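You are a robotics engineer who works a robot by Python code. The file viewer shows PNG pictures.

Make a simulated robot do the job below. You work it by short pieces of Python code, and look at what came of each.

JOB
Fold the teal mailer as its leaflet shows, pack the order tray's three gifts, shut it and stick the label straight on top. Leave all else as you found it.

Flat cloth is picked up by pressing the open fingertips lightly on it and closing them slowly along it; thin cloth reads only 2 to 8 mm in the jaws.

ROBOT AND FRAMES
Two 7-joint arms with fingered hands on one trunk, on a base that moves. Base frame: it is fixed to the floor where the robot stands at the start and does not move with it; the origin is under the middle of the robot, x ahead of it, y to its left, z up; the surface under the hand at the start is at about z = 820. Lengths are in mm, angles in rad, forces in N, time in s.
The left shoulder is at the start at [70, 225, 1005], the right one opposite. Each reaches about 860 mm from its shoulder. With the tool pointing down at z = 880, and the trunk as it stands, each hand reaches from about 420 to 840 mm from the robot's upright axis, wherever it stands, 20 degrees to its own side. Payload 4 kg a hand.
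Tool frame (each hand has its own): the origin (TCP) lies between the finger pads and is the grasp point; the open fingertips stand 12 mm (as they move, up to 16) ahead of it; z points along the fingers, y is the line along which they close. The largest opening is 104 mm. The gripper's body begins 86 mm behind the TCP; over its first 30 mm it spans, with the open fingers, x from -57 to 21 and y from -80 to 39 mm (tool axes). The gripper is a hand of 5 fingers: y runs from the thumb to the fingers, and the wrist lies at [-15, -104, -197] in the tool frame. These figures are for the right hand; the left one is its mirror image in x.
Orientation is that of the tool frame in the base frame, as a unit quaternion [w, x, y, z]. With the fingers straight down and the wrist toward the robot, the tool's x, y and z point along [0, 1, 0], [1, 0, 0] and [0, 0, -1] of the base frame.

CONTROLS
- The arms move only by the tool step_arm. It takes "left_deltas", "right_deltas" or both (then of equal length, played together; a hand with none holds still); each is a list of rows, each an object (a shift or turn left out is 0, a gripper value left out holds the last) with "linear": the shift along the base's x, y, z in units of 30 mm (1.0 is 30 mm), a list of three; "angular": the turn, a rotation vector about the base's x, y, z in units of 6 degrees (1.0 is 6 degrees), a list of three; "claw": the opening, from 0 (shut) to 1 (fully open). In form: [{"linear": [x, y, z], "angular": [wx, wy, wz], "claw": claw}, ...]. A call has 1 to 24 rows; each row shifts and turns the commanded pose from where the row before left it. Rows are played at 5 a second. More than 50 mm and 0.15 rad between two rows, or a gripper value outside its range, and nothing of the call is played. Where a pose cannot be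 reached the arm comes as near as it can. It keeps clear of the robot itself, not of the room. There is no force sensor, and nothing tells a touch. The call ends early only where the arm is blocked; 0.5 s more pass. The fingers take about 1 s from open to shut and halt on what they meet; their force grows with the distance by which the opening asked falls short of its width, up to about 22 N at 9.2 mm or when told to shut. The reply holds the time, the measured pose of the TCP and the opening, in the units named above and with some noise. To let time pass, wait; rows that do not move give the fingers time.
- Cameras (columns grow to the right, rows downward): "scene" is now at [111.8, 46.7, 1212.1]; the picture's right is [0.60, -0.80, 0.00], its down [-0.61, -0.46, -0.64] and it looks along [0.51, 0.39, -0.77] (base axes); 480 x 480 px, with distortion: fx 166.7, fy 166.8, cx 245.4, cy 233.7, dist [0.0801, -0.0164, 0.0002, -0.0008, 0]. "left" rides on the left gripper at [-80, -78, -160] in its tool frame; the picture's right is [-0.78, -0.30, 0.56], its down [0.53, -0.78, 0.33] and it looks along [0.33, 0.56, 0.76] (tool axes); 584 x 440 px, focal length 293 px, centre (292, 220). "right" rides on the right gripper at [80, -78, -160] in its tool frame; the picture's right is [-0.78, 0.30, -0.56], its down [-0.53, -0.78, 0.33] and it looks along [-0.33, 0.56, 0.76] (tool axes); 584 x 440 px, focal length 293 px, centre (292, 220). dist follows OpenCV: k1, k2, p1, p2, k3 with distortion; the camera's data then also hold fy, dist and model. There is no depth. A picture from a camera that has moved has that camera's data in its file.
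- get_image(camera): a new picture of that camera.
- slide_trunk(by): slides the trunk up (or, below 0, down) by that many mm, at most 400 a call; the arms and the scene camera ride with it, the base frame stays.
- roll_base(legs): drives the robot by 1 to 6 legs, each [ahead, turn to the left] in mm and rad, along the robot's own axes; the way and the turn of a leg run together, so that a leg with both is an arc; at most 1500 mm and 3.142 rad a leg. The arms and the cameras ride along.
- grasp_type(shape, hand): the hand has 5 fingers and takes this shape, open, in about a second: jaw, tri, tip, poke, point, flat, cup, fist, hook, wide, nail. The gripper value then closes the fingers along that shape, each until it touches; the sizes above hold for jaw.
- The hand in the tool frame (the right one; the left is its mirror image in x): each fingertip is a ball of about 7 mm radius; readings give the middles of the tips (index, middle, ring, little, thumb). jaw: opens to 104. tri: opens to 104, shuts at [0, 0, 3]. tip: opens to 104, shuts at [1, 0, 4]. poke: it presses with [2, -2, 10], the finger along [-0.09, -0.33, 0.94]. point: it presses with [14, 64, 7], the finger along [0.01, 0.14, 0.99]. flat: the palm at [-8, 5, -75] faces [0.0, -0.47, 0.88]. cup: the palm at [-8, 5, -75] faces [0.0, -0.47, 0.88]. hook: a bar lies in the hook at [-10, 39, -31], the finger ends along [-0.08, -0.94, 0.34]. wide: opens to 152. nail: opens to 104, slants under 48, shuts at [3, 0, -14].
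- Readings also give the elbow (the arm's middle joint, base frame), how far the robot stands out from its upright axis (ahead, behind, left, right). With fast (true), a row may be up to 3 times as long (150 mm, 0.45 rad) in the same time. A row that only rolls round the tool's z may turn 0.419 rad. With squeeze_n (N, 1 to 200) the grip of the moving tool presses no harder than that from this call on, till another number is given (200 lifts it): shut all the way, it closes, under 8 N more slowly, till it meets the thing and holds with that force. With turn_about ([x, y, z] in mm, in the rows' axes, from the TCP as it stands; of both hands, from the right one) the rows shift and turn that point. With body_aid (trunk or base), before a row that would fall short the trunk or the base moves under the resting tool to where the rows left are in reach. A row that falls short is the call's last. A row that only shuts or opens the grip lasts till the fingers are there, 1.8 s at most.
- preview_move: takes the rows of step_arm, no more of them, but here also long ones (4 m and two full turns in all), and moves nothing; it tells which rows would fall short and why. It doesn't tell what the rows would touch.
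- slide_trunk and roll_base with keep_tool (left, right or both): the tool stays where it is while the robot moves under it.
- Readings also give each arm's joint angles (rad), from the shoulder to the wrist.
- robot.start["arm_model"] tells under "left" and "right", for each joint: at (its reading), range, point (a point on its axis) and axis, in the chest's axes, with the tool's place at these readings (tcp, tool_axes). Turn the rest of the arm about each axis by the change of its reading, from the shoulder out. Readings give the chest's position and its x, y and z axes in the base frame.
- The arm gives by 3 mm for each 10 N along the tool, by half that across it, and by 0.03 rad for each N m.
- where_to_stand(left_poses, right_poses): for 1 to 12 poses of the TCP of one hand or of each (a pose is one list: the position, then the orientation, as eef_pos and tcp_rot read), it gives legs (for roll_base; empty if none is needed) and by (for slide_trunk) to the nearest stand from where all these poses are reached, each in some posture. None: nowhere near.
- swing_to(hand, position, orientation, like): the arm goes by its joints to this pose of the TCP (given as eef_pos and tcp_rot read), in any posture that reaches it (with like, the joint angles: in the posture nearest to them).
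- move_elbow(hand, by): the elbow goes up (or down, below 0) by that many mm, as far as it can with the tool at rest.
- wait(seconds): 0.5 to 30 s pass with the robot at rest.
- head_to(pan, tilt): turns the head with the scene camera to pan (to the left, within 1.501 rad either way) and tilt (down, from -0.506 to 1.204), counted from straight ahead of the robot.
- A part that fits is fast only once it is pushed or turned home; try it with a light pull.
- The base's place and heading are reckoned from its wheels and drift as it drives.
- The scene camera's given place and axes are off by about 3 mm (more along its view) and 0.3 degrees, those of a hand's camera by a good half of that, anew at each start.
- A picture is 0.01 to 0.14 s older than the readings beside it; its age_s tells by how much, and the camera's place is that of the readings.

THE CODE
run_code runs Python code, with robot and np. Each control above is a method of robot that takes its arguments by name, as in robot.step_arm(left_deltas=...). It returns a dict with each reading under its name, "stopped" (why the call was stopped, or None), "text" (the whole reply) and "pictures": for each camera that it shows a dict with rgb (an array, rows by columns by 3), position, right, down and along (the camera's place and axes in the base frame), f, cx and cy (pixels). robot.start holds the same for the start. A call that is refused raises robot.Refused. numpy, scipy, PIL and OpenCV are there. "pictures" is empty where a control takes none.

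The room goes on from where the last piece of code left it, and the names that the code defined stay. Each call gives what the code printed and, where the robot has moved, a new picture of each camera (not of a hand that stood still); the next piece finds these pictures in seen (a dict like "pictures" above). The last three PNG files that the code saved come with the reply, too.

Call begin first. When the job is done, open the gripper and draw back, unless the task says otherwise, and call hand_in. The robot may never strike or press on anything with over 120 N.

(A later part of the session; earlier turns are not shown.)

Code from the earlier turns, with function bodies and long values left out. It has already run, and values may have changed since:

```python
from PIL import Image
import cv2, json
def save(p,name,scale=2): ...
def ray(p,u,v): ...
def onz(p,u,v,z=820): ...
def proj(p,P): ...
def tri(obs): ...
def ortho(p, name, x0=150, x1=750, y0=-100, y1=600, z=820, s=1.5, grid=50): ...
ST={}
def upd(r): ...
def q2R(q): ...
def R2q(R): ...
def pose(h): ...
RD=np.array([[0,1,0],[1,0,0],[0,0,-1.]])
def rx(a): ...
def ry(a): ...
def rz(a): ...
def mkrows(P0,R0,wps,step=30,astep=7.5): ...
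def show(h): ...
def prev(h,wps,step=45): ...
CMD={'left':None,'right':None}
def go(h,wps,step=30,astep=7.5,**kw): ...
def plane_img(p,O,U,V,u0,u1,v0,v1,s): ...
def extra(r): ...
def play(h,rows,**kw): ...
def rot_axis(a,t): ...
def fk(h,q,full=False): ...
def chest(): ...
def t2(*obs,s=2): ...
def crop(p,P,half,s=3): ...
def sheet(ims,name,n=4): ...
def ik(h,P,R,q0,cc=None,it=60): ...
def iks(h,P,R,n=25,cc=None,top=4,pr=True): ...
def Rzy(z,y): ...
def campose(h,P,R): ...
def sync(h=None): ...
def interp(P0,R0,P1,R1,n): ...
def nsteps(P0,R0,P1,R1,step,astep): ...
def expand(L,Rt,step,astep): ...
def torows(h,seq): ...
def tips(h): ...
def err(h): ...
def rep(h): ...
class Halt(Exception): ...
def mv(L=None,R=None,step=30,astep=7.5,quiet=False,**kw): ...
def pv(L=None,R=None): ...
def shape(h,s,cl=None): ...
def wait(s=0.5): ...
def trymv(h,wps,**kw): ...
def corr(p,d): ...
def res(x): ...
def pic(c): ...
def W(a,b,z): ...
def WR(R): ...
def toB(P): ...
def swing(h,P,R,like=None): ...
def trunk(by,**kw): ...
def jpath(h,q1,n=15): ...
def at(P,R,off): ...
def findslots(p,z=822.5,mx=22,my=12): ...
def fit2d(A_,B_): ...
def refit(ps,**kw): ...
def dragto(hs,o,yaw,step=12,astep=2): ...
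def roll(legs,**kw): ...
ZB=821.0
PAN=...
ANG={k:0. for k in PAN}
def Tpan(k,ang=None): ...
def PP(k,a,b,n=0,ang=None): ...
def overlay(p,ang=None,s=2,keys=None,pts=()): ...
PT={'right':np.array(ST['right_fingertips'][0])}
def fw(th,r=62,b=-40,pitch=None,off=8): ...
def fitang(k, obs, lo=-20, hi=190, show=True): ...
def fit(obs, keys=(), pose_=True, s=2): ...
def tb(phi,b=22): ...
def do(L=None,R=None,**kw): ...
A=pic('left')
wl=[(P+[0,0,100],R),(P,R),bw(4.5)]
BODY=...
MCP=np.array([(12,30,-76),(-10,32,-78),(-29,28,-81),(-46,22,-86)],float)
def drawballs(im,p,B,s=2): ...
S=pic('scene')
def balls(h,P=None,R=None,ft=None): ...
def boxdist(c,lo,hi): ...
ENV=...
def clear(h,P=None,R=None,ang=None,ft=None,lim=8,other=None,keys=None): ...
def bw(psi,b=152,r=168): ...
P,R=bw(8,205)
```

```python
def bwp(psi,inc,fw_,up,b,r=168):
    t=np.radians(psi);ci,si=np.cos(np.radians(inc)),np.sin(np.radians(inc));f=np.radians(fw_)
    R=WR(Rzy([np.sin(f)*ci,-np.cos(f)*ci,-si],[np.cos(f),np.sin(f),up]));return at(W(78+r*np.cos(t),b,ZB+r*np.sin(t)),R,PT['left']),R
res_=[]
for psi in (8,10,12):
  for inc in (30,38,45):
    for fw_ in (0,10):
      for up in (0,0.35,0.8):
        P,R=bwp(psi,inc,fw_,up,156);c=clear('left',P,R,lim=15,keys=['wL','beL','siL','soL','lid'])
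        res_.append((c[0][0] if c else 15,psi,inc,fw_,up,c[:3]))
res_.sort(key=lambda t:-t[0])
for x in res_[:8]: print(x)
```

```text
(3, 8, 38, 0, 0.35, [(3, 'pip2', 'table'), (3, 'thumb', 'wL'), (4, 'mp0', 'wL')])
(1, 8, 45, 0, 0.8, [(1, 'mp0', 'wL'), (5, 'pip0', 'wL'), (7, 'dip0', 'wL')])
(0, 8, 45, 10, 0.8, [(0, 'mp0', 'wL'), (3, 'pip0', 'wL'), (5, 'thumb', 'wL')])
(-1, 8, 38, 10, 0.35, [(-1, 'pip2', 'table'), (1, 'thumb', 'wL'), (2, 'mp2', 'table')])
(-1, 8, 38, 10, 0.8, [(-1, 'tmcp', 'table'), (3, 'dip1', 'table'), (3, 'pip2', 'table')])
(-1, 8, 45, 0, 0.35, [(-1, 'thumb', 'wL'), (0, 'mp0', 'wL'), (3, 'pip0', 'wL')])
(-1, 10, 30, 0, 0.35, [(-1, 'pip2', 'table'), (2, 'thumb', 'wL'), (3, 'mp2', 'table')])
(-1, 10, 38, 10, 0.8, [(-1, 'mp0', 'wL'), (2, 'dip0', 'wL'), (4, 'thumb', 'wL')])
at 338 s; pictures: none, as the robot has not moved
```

```python
def bw(psi,b=None):
    return bwp(psi,np.interp(psi,[8.7,30,130],[38,22,18]),np.interp(psi,[8.7,30,130],[2,12,5]),np.interp(psi,[8,60,130],[0.35,0.35,0.9]),np.interp(psi,[8.7,30],[157,152]) if b is None else b)
P,R=bw(8.7,200);print(clear('left',P,R,lim=12))
wl=[(P+[0,0,110],R),(P,R),bw(8.7)]
assert pv(L=wl+[bw(x) for x in (20,35,60,90,120)])
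mv(L=wl[:1]);mv(L=wl[1:2],step=15);mv(L=wl[2:],step=8);wait();save(pic('left'),'a.png',1.3)
mv(L=[bw(x) for x in (12,16,20,25,30,37,45)],step=15);wait();rep('right')
```

```text
[]
PV ['every row is in reach']
L [434.9 537.6 932.8] err [ 0.6 -0.5  0.9] [0.1 0.  0. ] w 96.2 t 341.1
L [434.1 535.9 822.9] err [-0.2 -2.2  1. ] [0.1 0.  0.1] w 96.2 t 343.4
L [444.  494.6 824. ] err [ 0.4 -1.6  2.1] [-0.   0.   0.3] w 96.2 t 345.1
L [402.9 466.3 911. ] err [0.1 0.3 2.3] [0.  0.2 0.3] w 96.2 t 347.9
R [284.3 278.  831.4] err [0.  0.7 5. ] [-0.  -0.2 -0.1] w 0.0 t 348.4
at 348 s; pictures: scene, left, a.png
```

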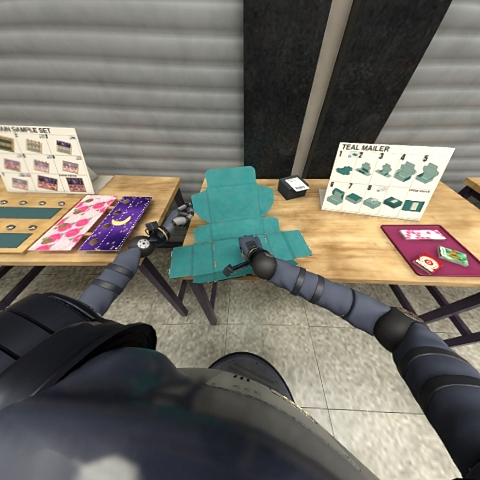

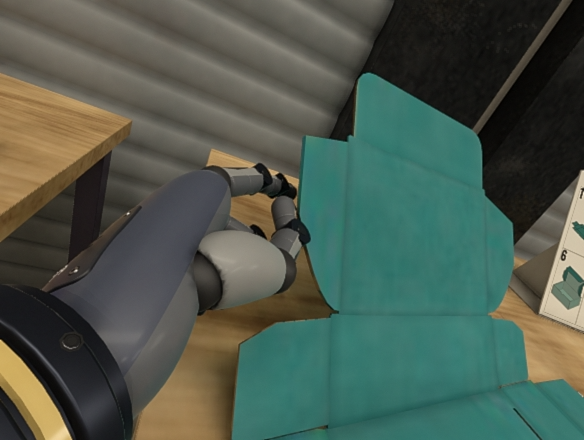

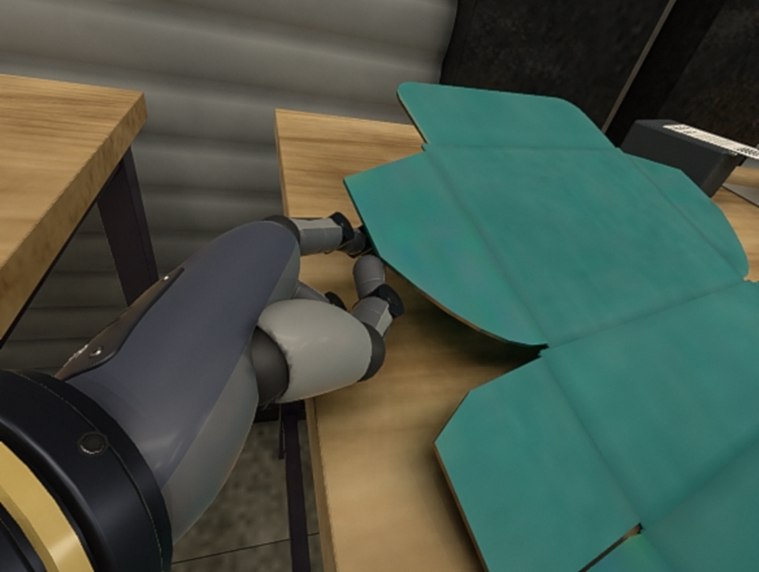

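```python
A=pic('left');ANG.update(back=40,lid=10,wL=20)
fit([(A,'wL',274,176,304,136),(A,'wL',219,176,298,213),(A,'lid',296,108.5,349,142),(A,'lid',155,108.5,337,313),(A,'beL',136,188,239,345),(A,'wR',274,-176,512,223),(A,'lid',155,-108.5,493,314),(A,'base',78,119,328,427)],['back','lid','wL'],s=1)
overlay(A).save('a.png')
Rk,tk=Tpan('wL');print(Rk.T@(tips('left')[0]-tk))
```

```text
o [300.6 286.5] yaw 10.1 {'back': np.float64(47.5), 'lid': np.float64(1.5), 'wL': np.float64(23.0)} res [2.5 0.7 2.  3.6 2.  0.2 4.4 3.3]
[242.24881378 155.85809637 -23.40523083]
at 348 s; pictures: a.png
```

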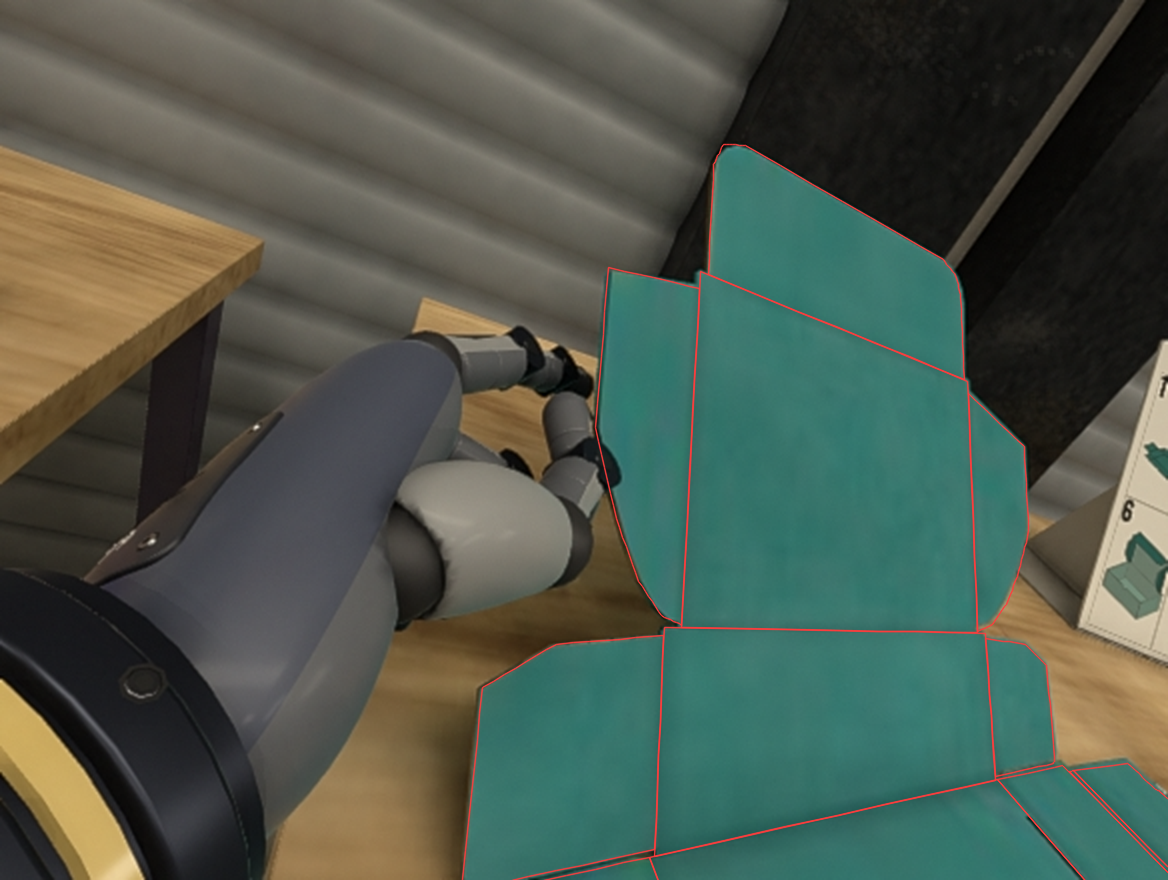

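```python
refit([pic('right')])
print(clear('left'))
mv(L=[bw(x) for x in (52,60,68,76,84,92)],step=15);wait();rep('right')
B=pic('right');refit([B]);ANG.update(back=90,lid=8,wL=20)
A=pic('left');overlay(A).save('a.png');overlay(B).save('b.png')
```

```text
slots [0, 1, 3] [299.4 284.6] 10.6 res 1.1
[(1, 'thumb', 'wL')]
L [292.1 445.  950.5] err [-0.2 -0.4  2.9] [-0.2  0.   0.1] w 96.2 t 351.2
R [283.2 278.4 831.8] err [-1.1  1.1  5.4] [ 0.  -0.1  0.1] w 0.0 t 351.7
slots [0, 1, 3] [295.6 286.2] 11.62 res 0.1
at 352 s; pictures: scene, left, a.png, b.png
```

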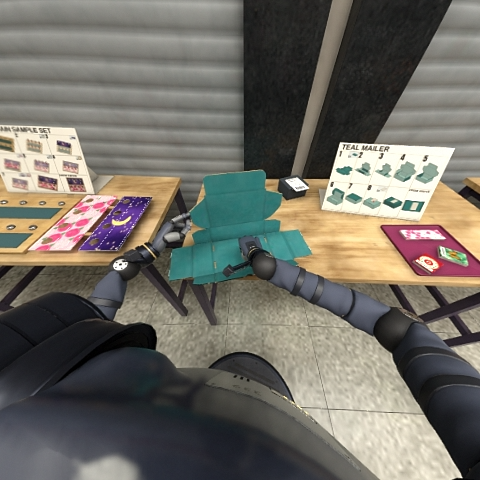

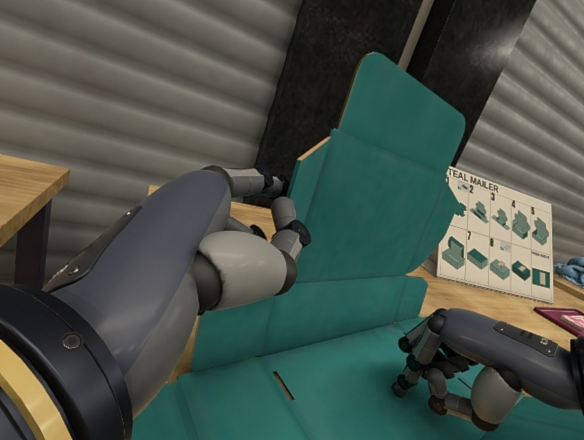

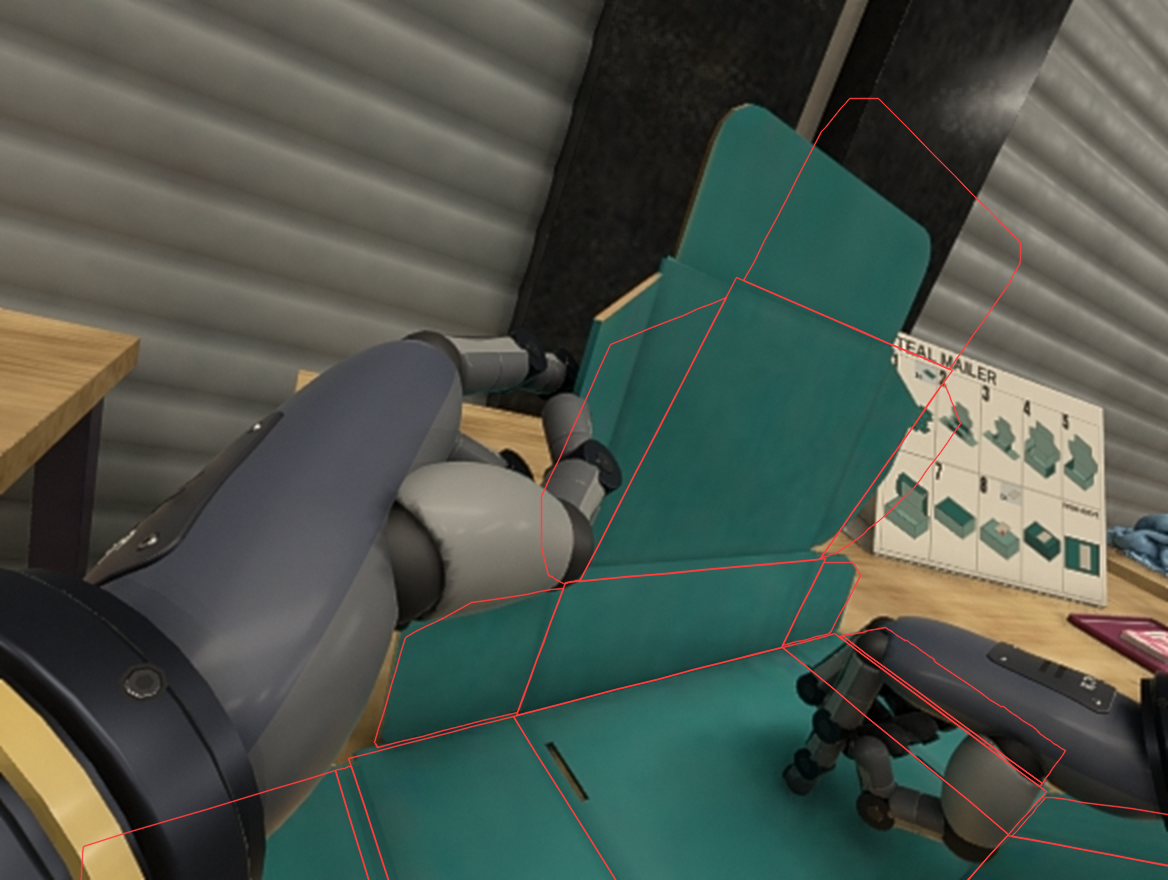

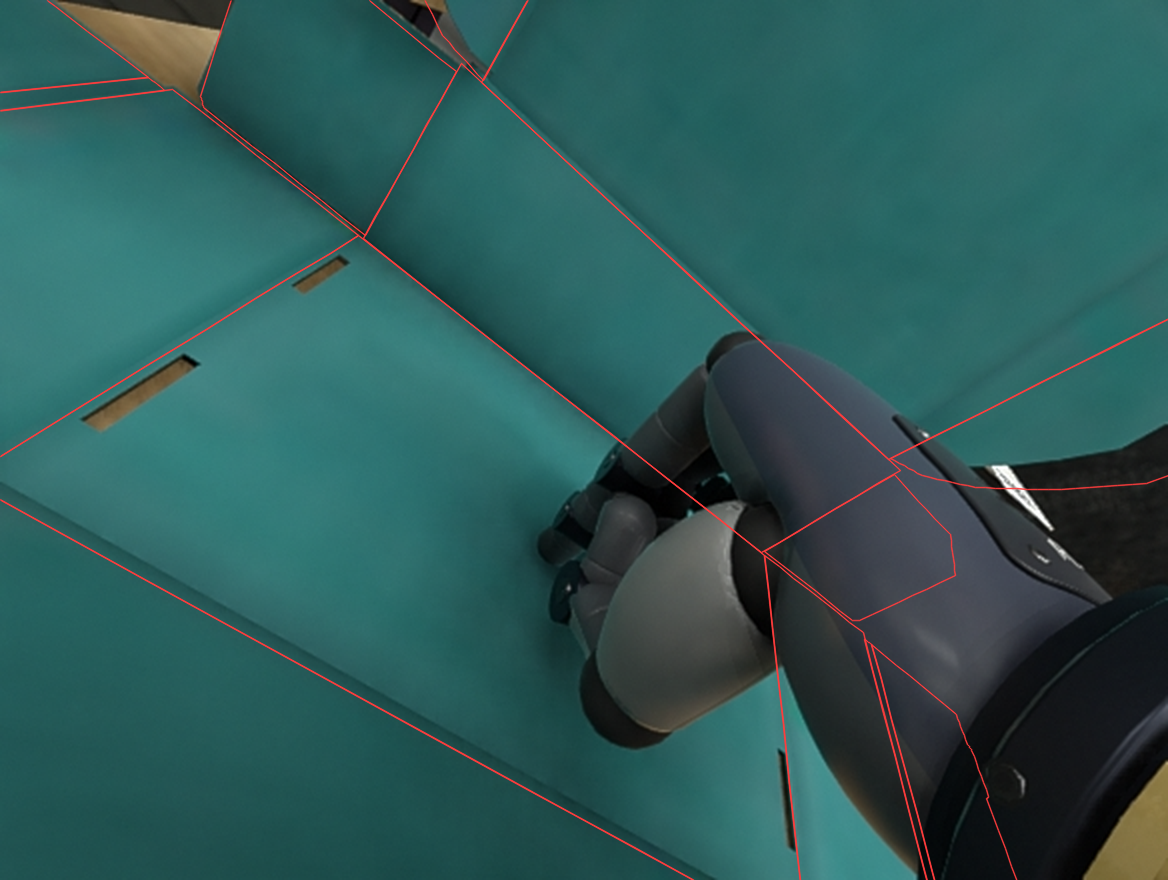

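```python
ANG.update(back=88,lid=0,wL=45)
fit([(A,'wL',274,176,598,321),(A,'lid',296,108.5,663,276),(A,'lid',304,108.5,670,258),(A,'lid',155,108.5,578,580),(A,'beL',136,188,403,636),(A,'wR',274,-176,915,405),(A,'lid',155,-108.5,820,550),(A,'lid',304,-108.5,893,345),(B,'back',155,117,460,65)],['back','lid','wL'],pose_=False)
overlay(A).save('a.png')
Rk,tk=Tpan('wL');print(((tips('left')-tk)@Rk).round(1));print(clear('left'));print(ST['right_fingertips'],toB(tips('right')[0]))
```

```text
o [295.6 286.2] yaw 11.6 {'back': np.float64(88.1), 'lid': np.float64(-3.8), 'wL': np.float64(32.5)} res [5.1 0.5 0.4 1.  1.  1.7 3.8 2.9 1.8]
[[246.5 147.2  -9.3]
 [208.6 232.6  -2.2]
 [197.7 236.8 -11.2]
 [189.4 241.2 -20.1]
 [241.9 186.3   3.1]]
[(1, 'tip0', 'wL'), (2, 'thumb', 'wL'), (8, 'dip0', 'wL')]
[[2.0, 2.8, 3.9], [-9.4, -4.0, -47.4], [-25.4, -7.3, -54.7], [-37.2, -8.0, -62.4], [5.5, -2.9, -41.3]] [-10.01448639  -2.79589523 829.0289126 ]
at 352 s; pictures: a.png
```

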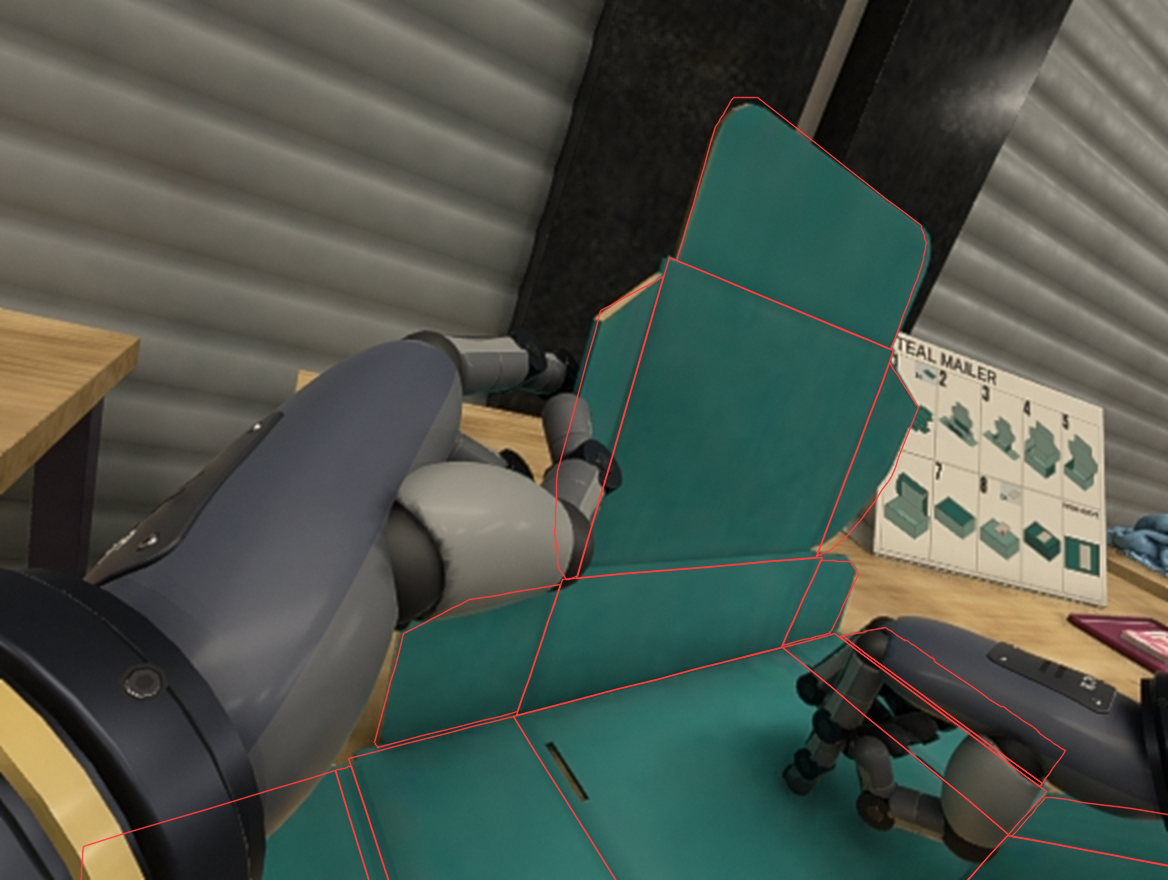

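```python
print(clear('right',ang={**ANG,'back':118,'lid':0}))
mv(L=[bw(x,149) for x in (98,104,110,117)],step=12);wait();rep('right')
B=pic('right');refit([B]);A1=pic('left');overlay(A1,ang={**ANG,'back':112}).save('a.png')
mv(L=[bw(x,149) for x in (110,102,94,86,80)],step=12);wait()
B=pic('right');refit([B]);A=pic('left');ANG.update(back=88,wL=10);overlay(A).save('b.png')
```

```text
[(0, 'tip0', 'base'), (2, 'tip0', 'table')]
L [221.7 433.  926.5] err [-1.1 -1.2  3. ] [-0.1 -0.2  0.2] w 96.2 t 353.8
R [284.4 279.6 830.8] err [0.1 2.3 4.4] [ 0.  -0.3  0.1] w 0.0 t 354.3
slots [0, 1, 3] [296.8 284.4] 11.93 res 0.9
L [318.8 446.3 949.2] err [ 0.3 -0.4  0.6] [ 0.3 -0.1  0.3] w 96.2 t 356.8
slots [0, 1, 3] [296.6 284.4] 11.95 res 0.8
at 357 s; pictures: scene, left, a.png, b.png
```

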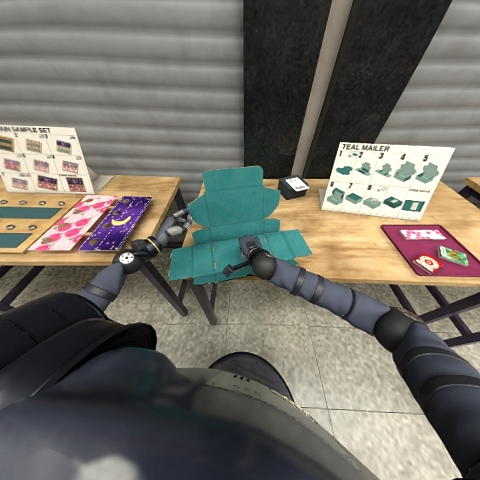

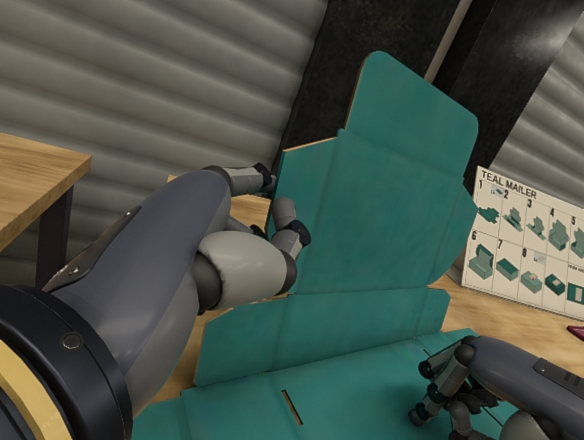

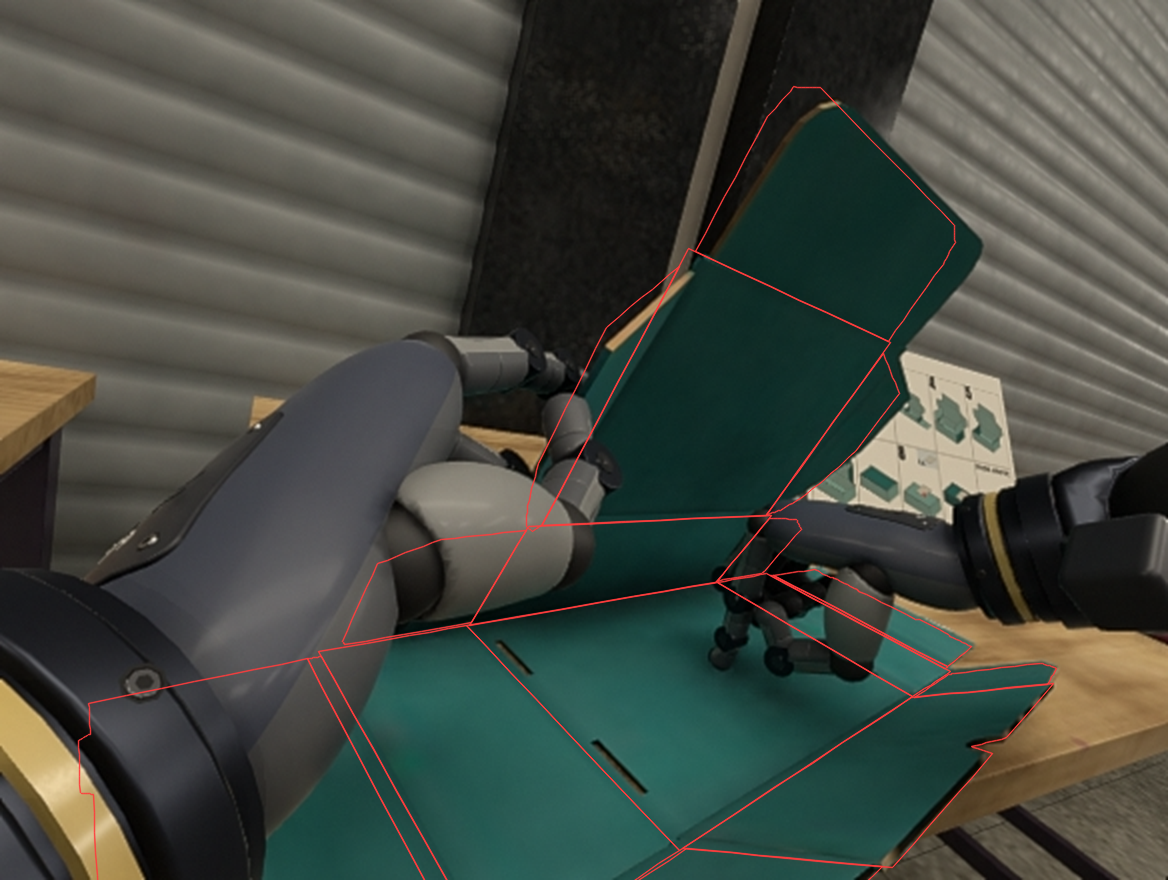

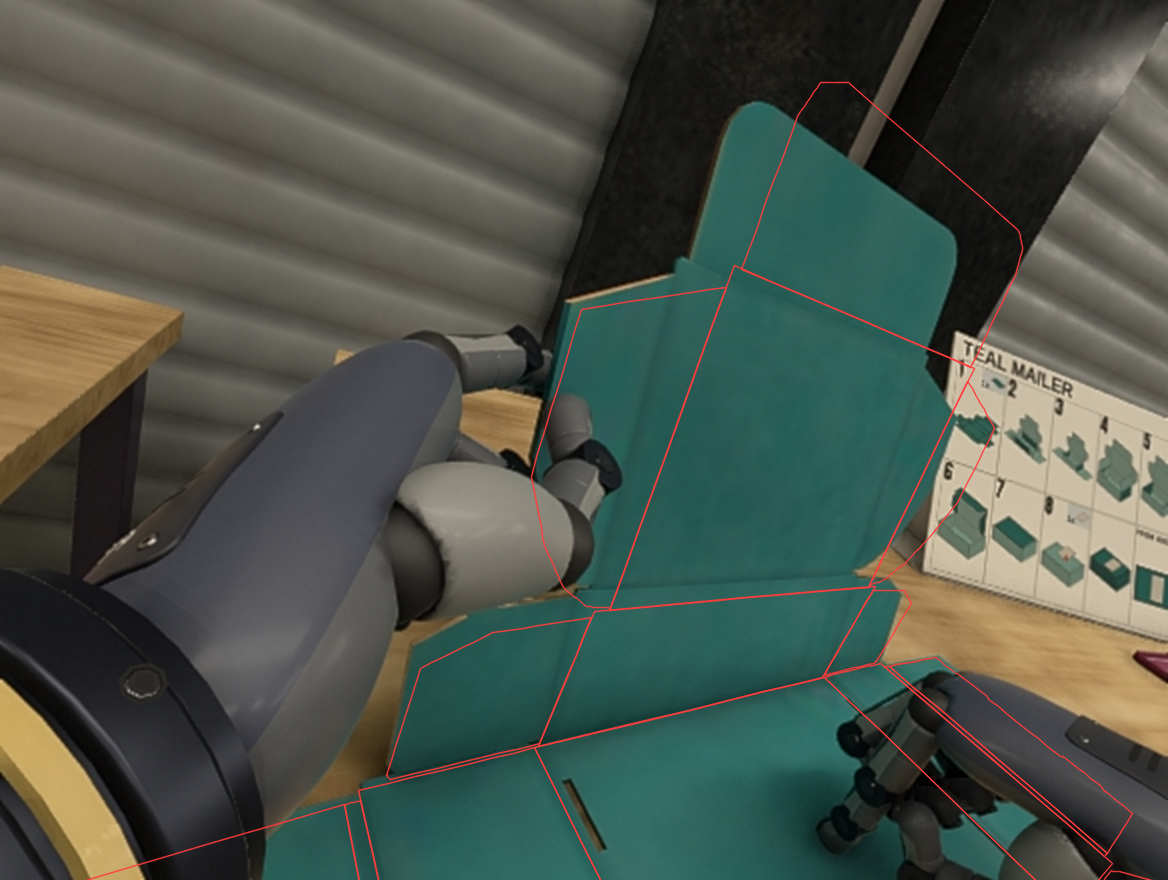

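```python
def fitlid(A,pts,keys=['back','lid','wL']):
    N={'wL':('wL',274,176),'wLr':('lid',296,108.5),'tL':('lid',304,108.5),'hL':('lid',155,108.5),'eL':('beL',136,188),'wR':('wR',274,-176),'hR':('lid',155,-108.5),'tR':('lid',304,-108.5),'eR':('beR',136,-188)}
    fit([(A,*N[k],*uv) for k,uv in pts.items()],keys,pose_=False)
ANG.update(back=112,wL=40);fitlid(A1,dict(wL=(607,350),wLr=(692,273),wR=(909,397),tR=(904,349),hR=(775,515)))
ANG.update(back=80,wL=10);fitlid(A,dict(wL=(566,302),wLr=(674,275),tL=(680,257),eL=(411,646),wR=(951,405),hR=(857,574)));print(clear('left'))
mv(L=[bw(80,200)],step=12);wait()
A=pic('left');overlay(A).save('a.png')
```

```text
o [296.6 284.4] yaw 11.9 {'back': np.float64(112.6), 'lid': np.float64(-0.8), 'wL': np.float64(30.8)} res [3.6 1.9 1.2 0.7 4. ]
o [296.6 284.4] yaw 11.9 {'back': np.float64(77.6), 'lid': np.float64(0.1), 'wL': np.float64(20.9)} res [2.3 1.4 0.7 1.9 5.7 3.5]
[(0, 'tip0', 'wL'), (1, 'dip0', 'wL'), (2, 'mp0', 'wL'), (7, 'pip1', 'wL'), (8, 'thumb', 'wL')]
L [306.9 494.2 950.5] err [-0.8 -2.5  1.9] [ 0.1 -0.  -0.1] w 96.2 t 358.8
at 359 s; pictures: scene, left, a.png
```

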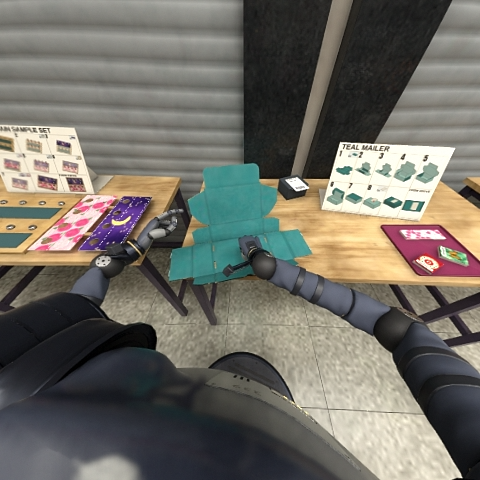

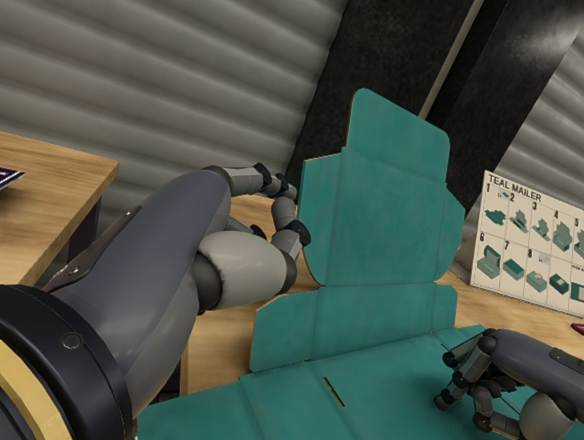

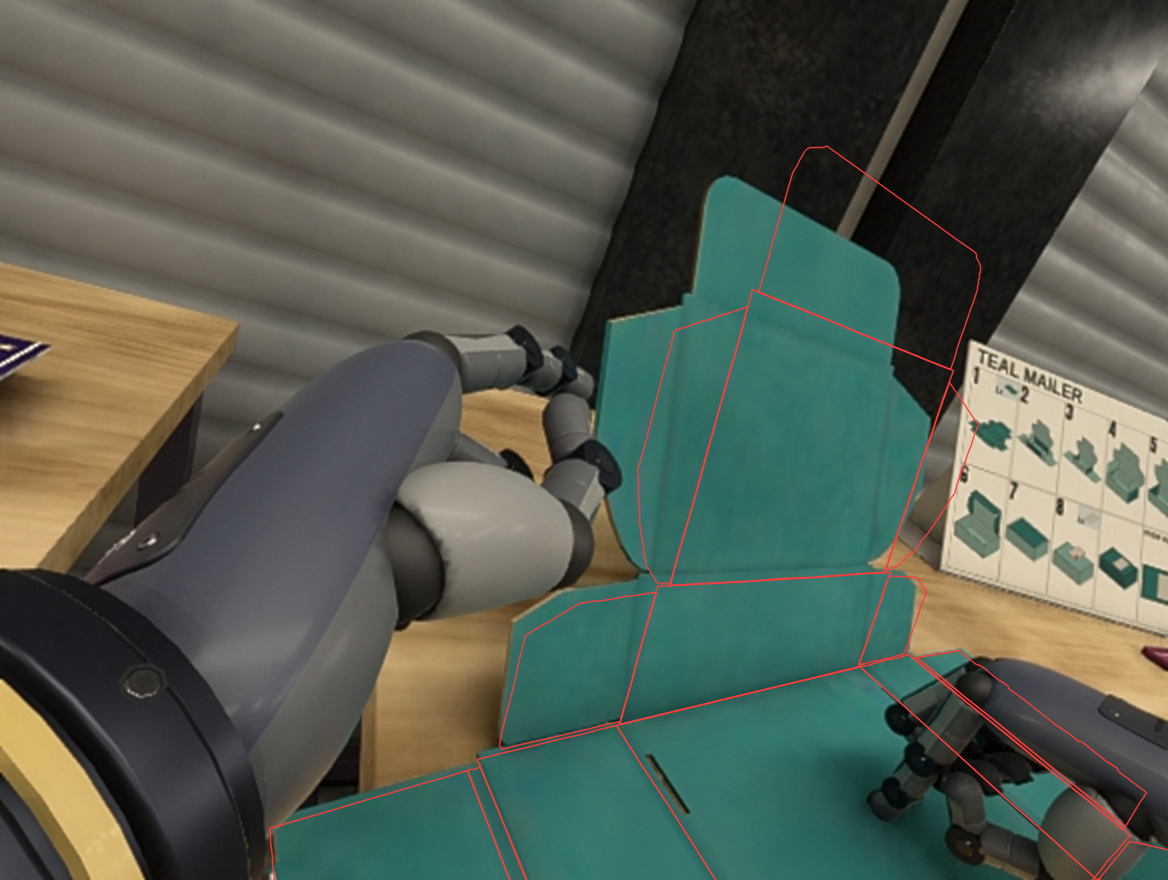

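```python
ANG.update(back=66,wL=10);fitlid(A,dict(wL=(608,322),wLr=(683,306),tL=(684,294),eL=(513,621),wR=(930,418),hR=(870,565),tR=(893,367),hL=(650,571)))
mv(L=[bw(60,200),bw(60,150)],step=12)
mv(L=[bw(x,149) for x in (68,76,84,92,98,104,110,117)],step=15);wait(15)
refit([pic('right')]);A1=pic('left')
mv(L=[bw(x,149) for x in (110,102,94,86,80,72)],step=15);mv(L=[bw(72,200),bw(80,200)],step=15);wait()
refit([pic('right')]);A=pic('left');overlay(A).save('a.png');overlay(A1,ang={**ANG,'back':112,'wL':30}).save('b.png')
```

```text
o [296.6 284.4] yaw 11.9 {'back': np.float64(66.7), 'lid': np.float64(0.1), 'wL': np.float64(17.5)} res [1.8 1.  1.5 1.7 1.5 2.4 1.1 2.3]
L [367.8 453.9 936.8] err [-0.3 -0.4  1.6] [0.2 0.2 0. ] w 96.2 t 361.8
L [222.7 430.3 924.5] err [-0.2 -1.7  1. ] [-0.4 -0.   0.3] w 0.0 t 365.6
slots [0, 1, 3] [296.7 283.2] 11.38 res 0.9
L [340.6 448.1 947.2] err [-0.1  0.1  1.8] [-0.1 -0.   0. ] w 96.0 t 383.3
L [309.8 493.8 950.1] err [-0.1 -1.6  1.5] [0.1 0.1 0.2] w 96.0 t 384.9
slots [0, 1, 3] [296.4 283.3] 11.47 res 0.8
at 385 s; pictures: scene, left, a.png, b.png
```

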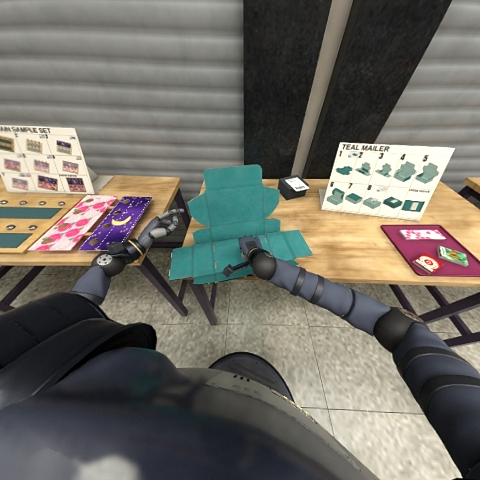

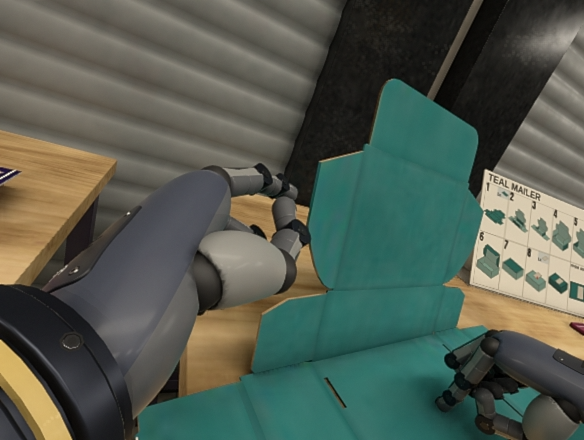

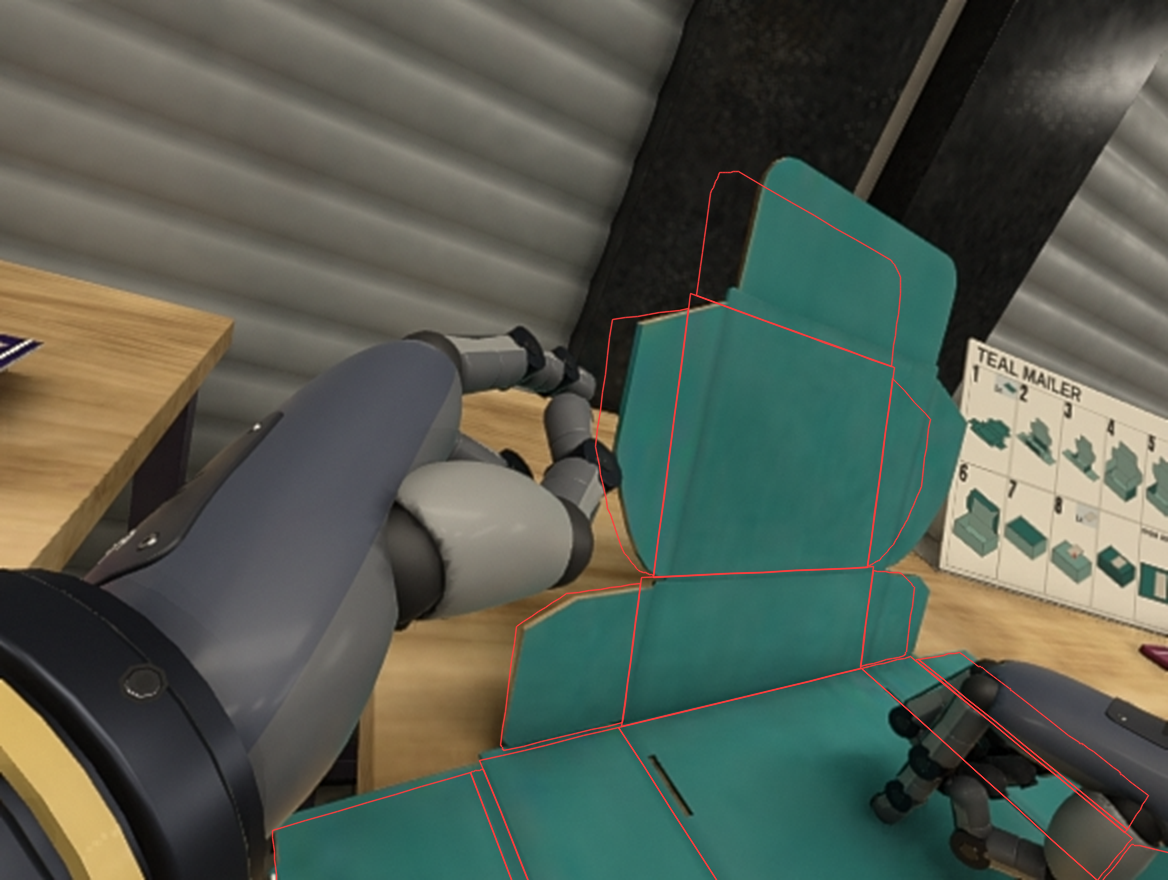

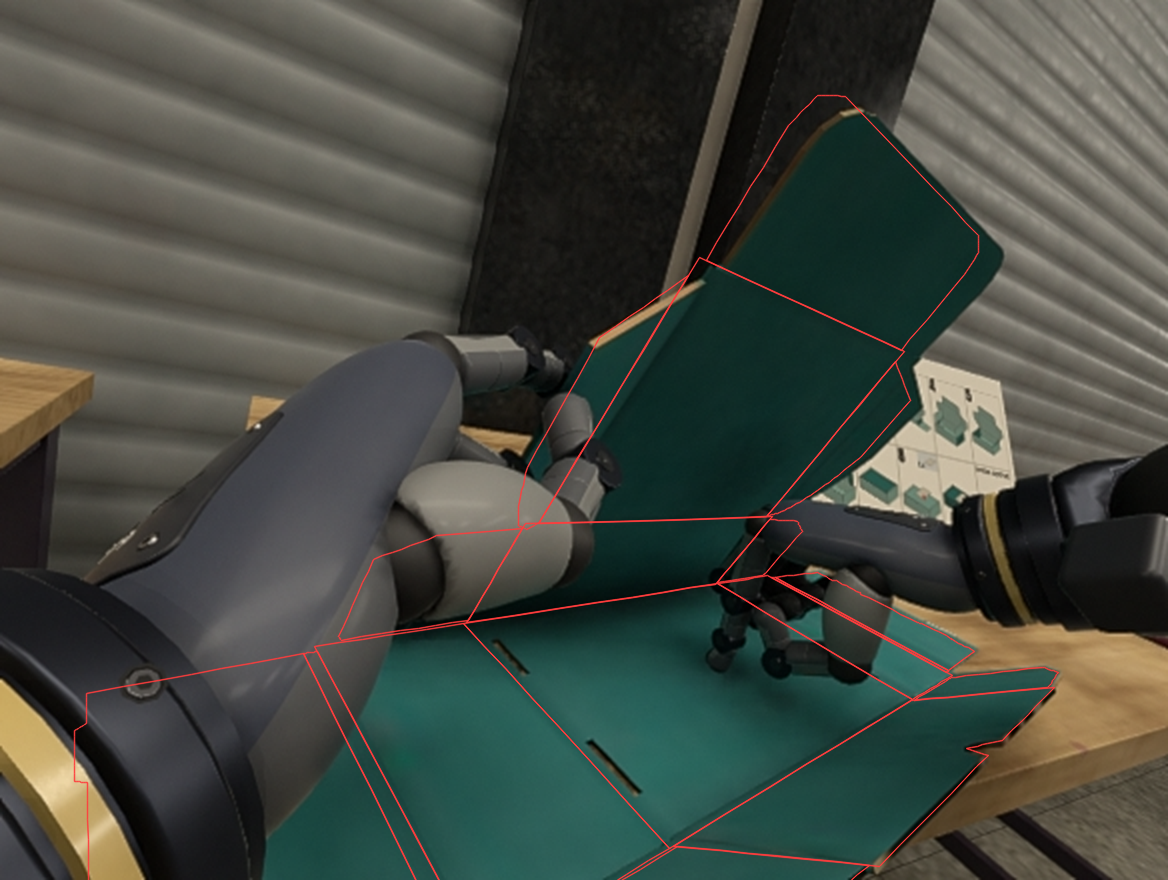

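```python
ANG.update(back=112,wL=30);fitlid(A1,dict(wL=(590,346),wLr=(704,283),wR=(921,406),tR=(920,357),hR=(777,515)))
ANG.update(back=74,wL=10);fitlid(A,dict(wL=(638,324),wLr=(727,302),tL=(730,289),wR=(965,420),hR=(885,567),tR=(938,364),hL=(666,576)))
wait(20);A2=pic('left');overlay(A2).save('a.png')
```

```text
o [296.4 283.3] yaw 11.5 {'back': np.float64(114.3), 'lid': np.float64(0.5), 'wL': np.float64(23.4)} res [1.6 2.1 1.1 1.7 4. ]
o [296.4 283.3] yaw 11.5 {'back': np.float64(73.5), 'lid': np.float64(0.4), 'wL': np.float64(13.1)} res [0.5 2.3 1.3 1.3 2.6 2.6 3.5]
at 405 s; pictures: scene, a.png
```

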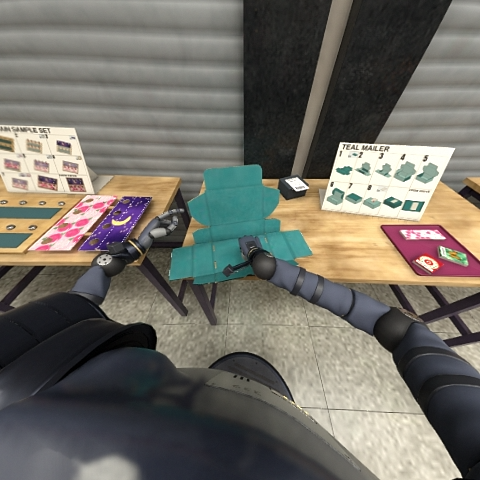

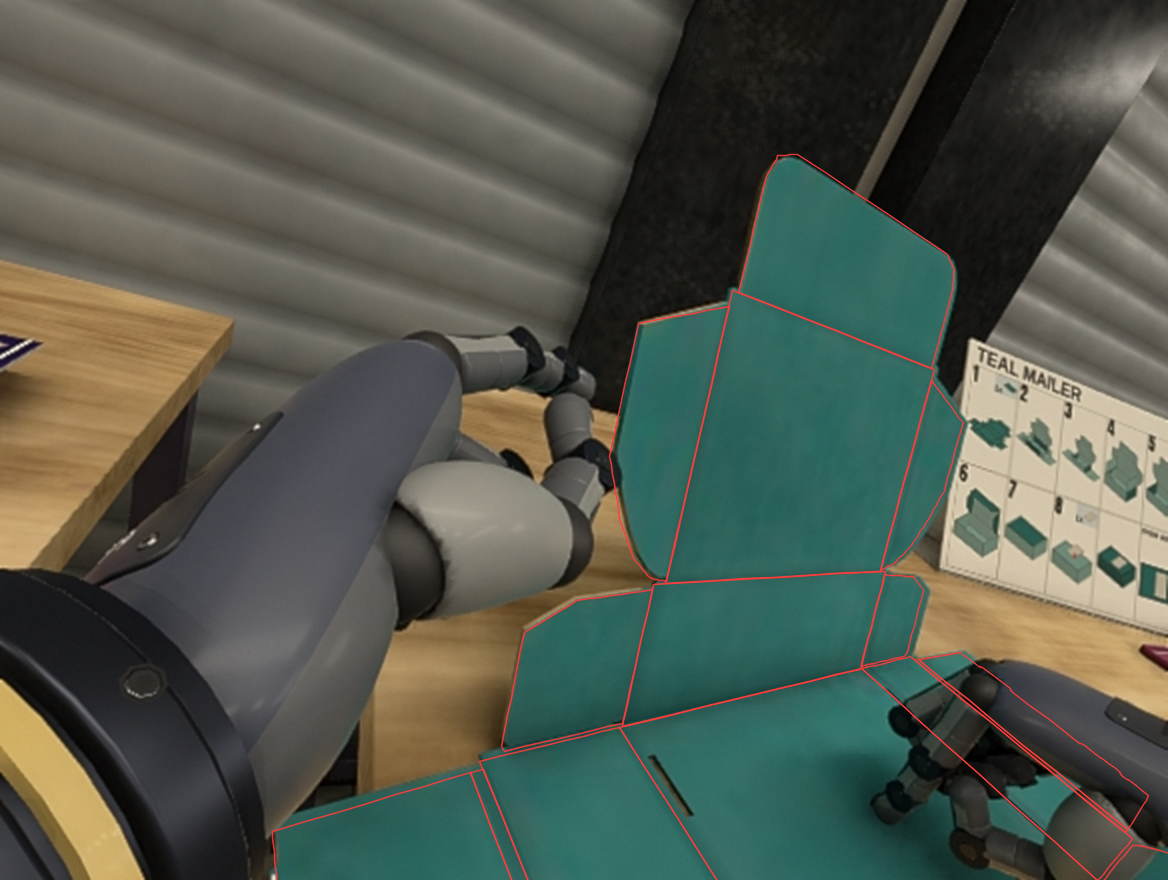

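```python
print(clear('right',CMD['right'][0]+[0,0,60],CMD['right'][1]))
do(R=[(CMD['right'][0]+[0,0,70],),(W(-10,-225,920),WR(rz(22)@RD))])
shape('right','jaw',1.0);wait()
Rr=WR(rz(22)@RD);Ph=W(-4,-232,833)
print(clear('right',Ph,Rr,{**ANG,'back':138},lim=15))
do(R=[(Ph+[0,0,8],Rr)]);mv(R=[(Ph+[0,0,-8],Rr)],step=4);wait()
print(toB(tips('right')).round(1));refit([pic('left'),pic('right')])
for psi in (125,132,140):
    P,R=bw(psi,149);print(psi,(P+R@[15,-104,-197]).round(),clear('left',P,R,{**ANG,'back':psi-3,'wL':28},lim=12))
pv(L=[bw(66,200),bw(66,150)]+[bw(x,149) for x in (90,110,125,140)])
```

```text
[]
PV ['every row is in reach']
R [332.4  61.8 921. ] err [1. 1. 1.] [-0.2 -0.1  0.1] w 0.0 t 408.7
[(-1, 'tip0', 'siR'), (-1, 'tip0', 'spR'), (0, 'tip1', 'siR'), (1, 'thumb', 'siR'), (1, 'tip0', 'table'), (2, 'tip0', 'soR'), (2, 'tip1', 'table')]
PV ['every row is in reach']
R [341.   55.1 841.2] err [ 2.4 -0.   0.2] [-0.2 -0.1  0.1] w 102.5 t 412.2
R [339.   54.8 832. ] err [ 0.4 -0.3  7. ] [ 0.1 -1.2  0.1] w 102.1 t 413.5
[[  47.1 -205.2  829.4]
 [  54.8 -220.9  829.4]
 [  61.7 -236.4  833.6]
 [  64.7 -251.4  853.4]
 [ -59.3 -255.2  829.9]]
slots [0, 2, 3] [296.8 283.6] 11.21 res 0.7
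125 [ 79. 612. 898.] [(2, 'thumb', 'wL'), (2, 'tip0', 'wL'), (12, 'dip0', 'wL')]
132 [ 67. 611. 882.] [(2, 'thumb', 'wL'), (2, 'tip0', 'wL')]
140 [ 51. 608. 865.] [(1, 'thumb', 'wL'), (2, 'tip0', 'wL')]
PV ['every row is in reach']
at 414 s; pictures: scene, right
```

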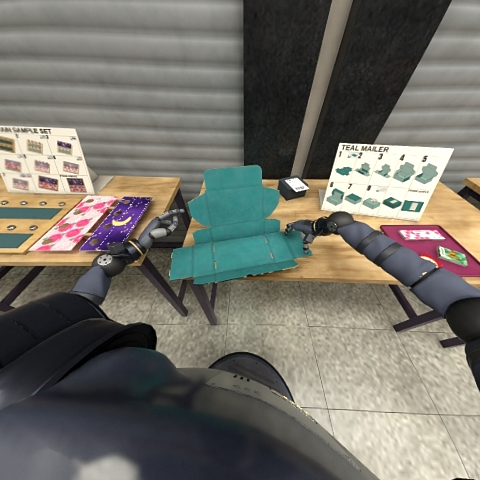

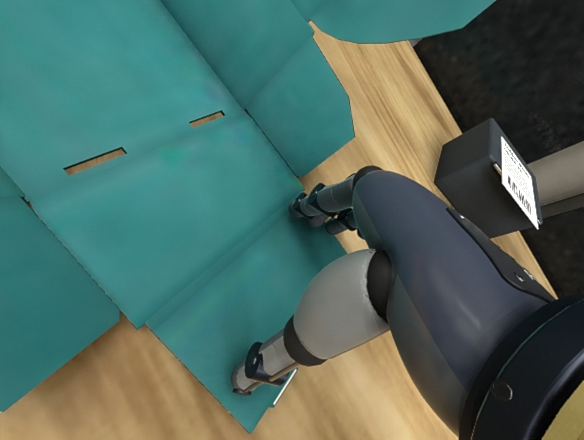

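```python
mv(R=[(CMD['right'][0]+[0,0,-2],)])
mv(L=[bw(66,200),bw(66,150)],step=12)
mv(L=[bw(x,149) for x in (76,84,92,98,104,110)],step=15);wait()
refit([pic('left'),pic('right')])
mv(L=[bw(x,149) for x in (116,122,128)],step=12);wait()
refit([pic('left'),pic('right')])
A1=pic('left');overlay(A1,ang={**ANG,'back':125,'wL':28}).save('a.png')
```

```text
R [339.2  54.8 832.2] err [ 0.6 -0.3  9.2] [ 0.4 -1.7  0.1] w 96.2 t 414.4
L [354.7 452.3 944.4] err [-1.5  1.3  3.3] [-0.3 -0.3  0.4] w 96.0 t 416.9
L [240.6 433.6 935.3] err [-1.4 -1.1  2.1] [-0.2  0.1  0.2] w 96.0 t 420.5
slots [0, 1, 2, 3] [297.5 282.3] 11.23 res 1.7
L [201.3 426.8 905.7] err [-0.2 -0.4  1.6] [ 0.  -0.2  0. ] w 0.0 t 423.6
slots [1, 2, 3] [294.9 283.3] 11.67 res 1.3
at 425 s; pictures: scene, right, left, a.png
```

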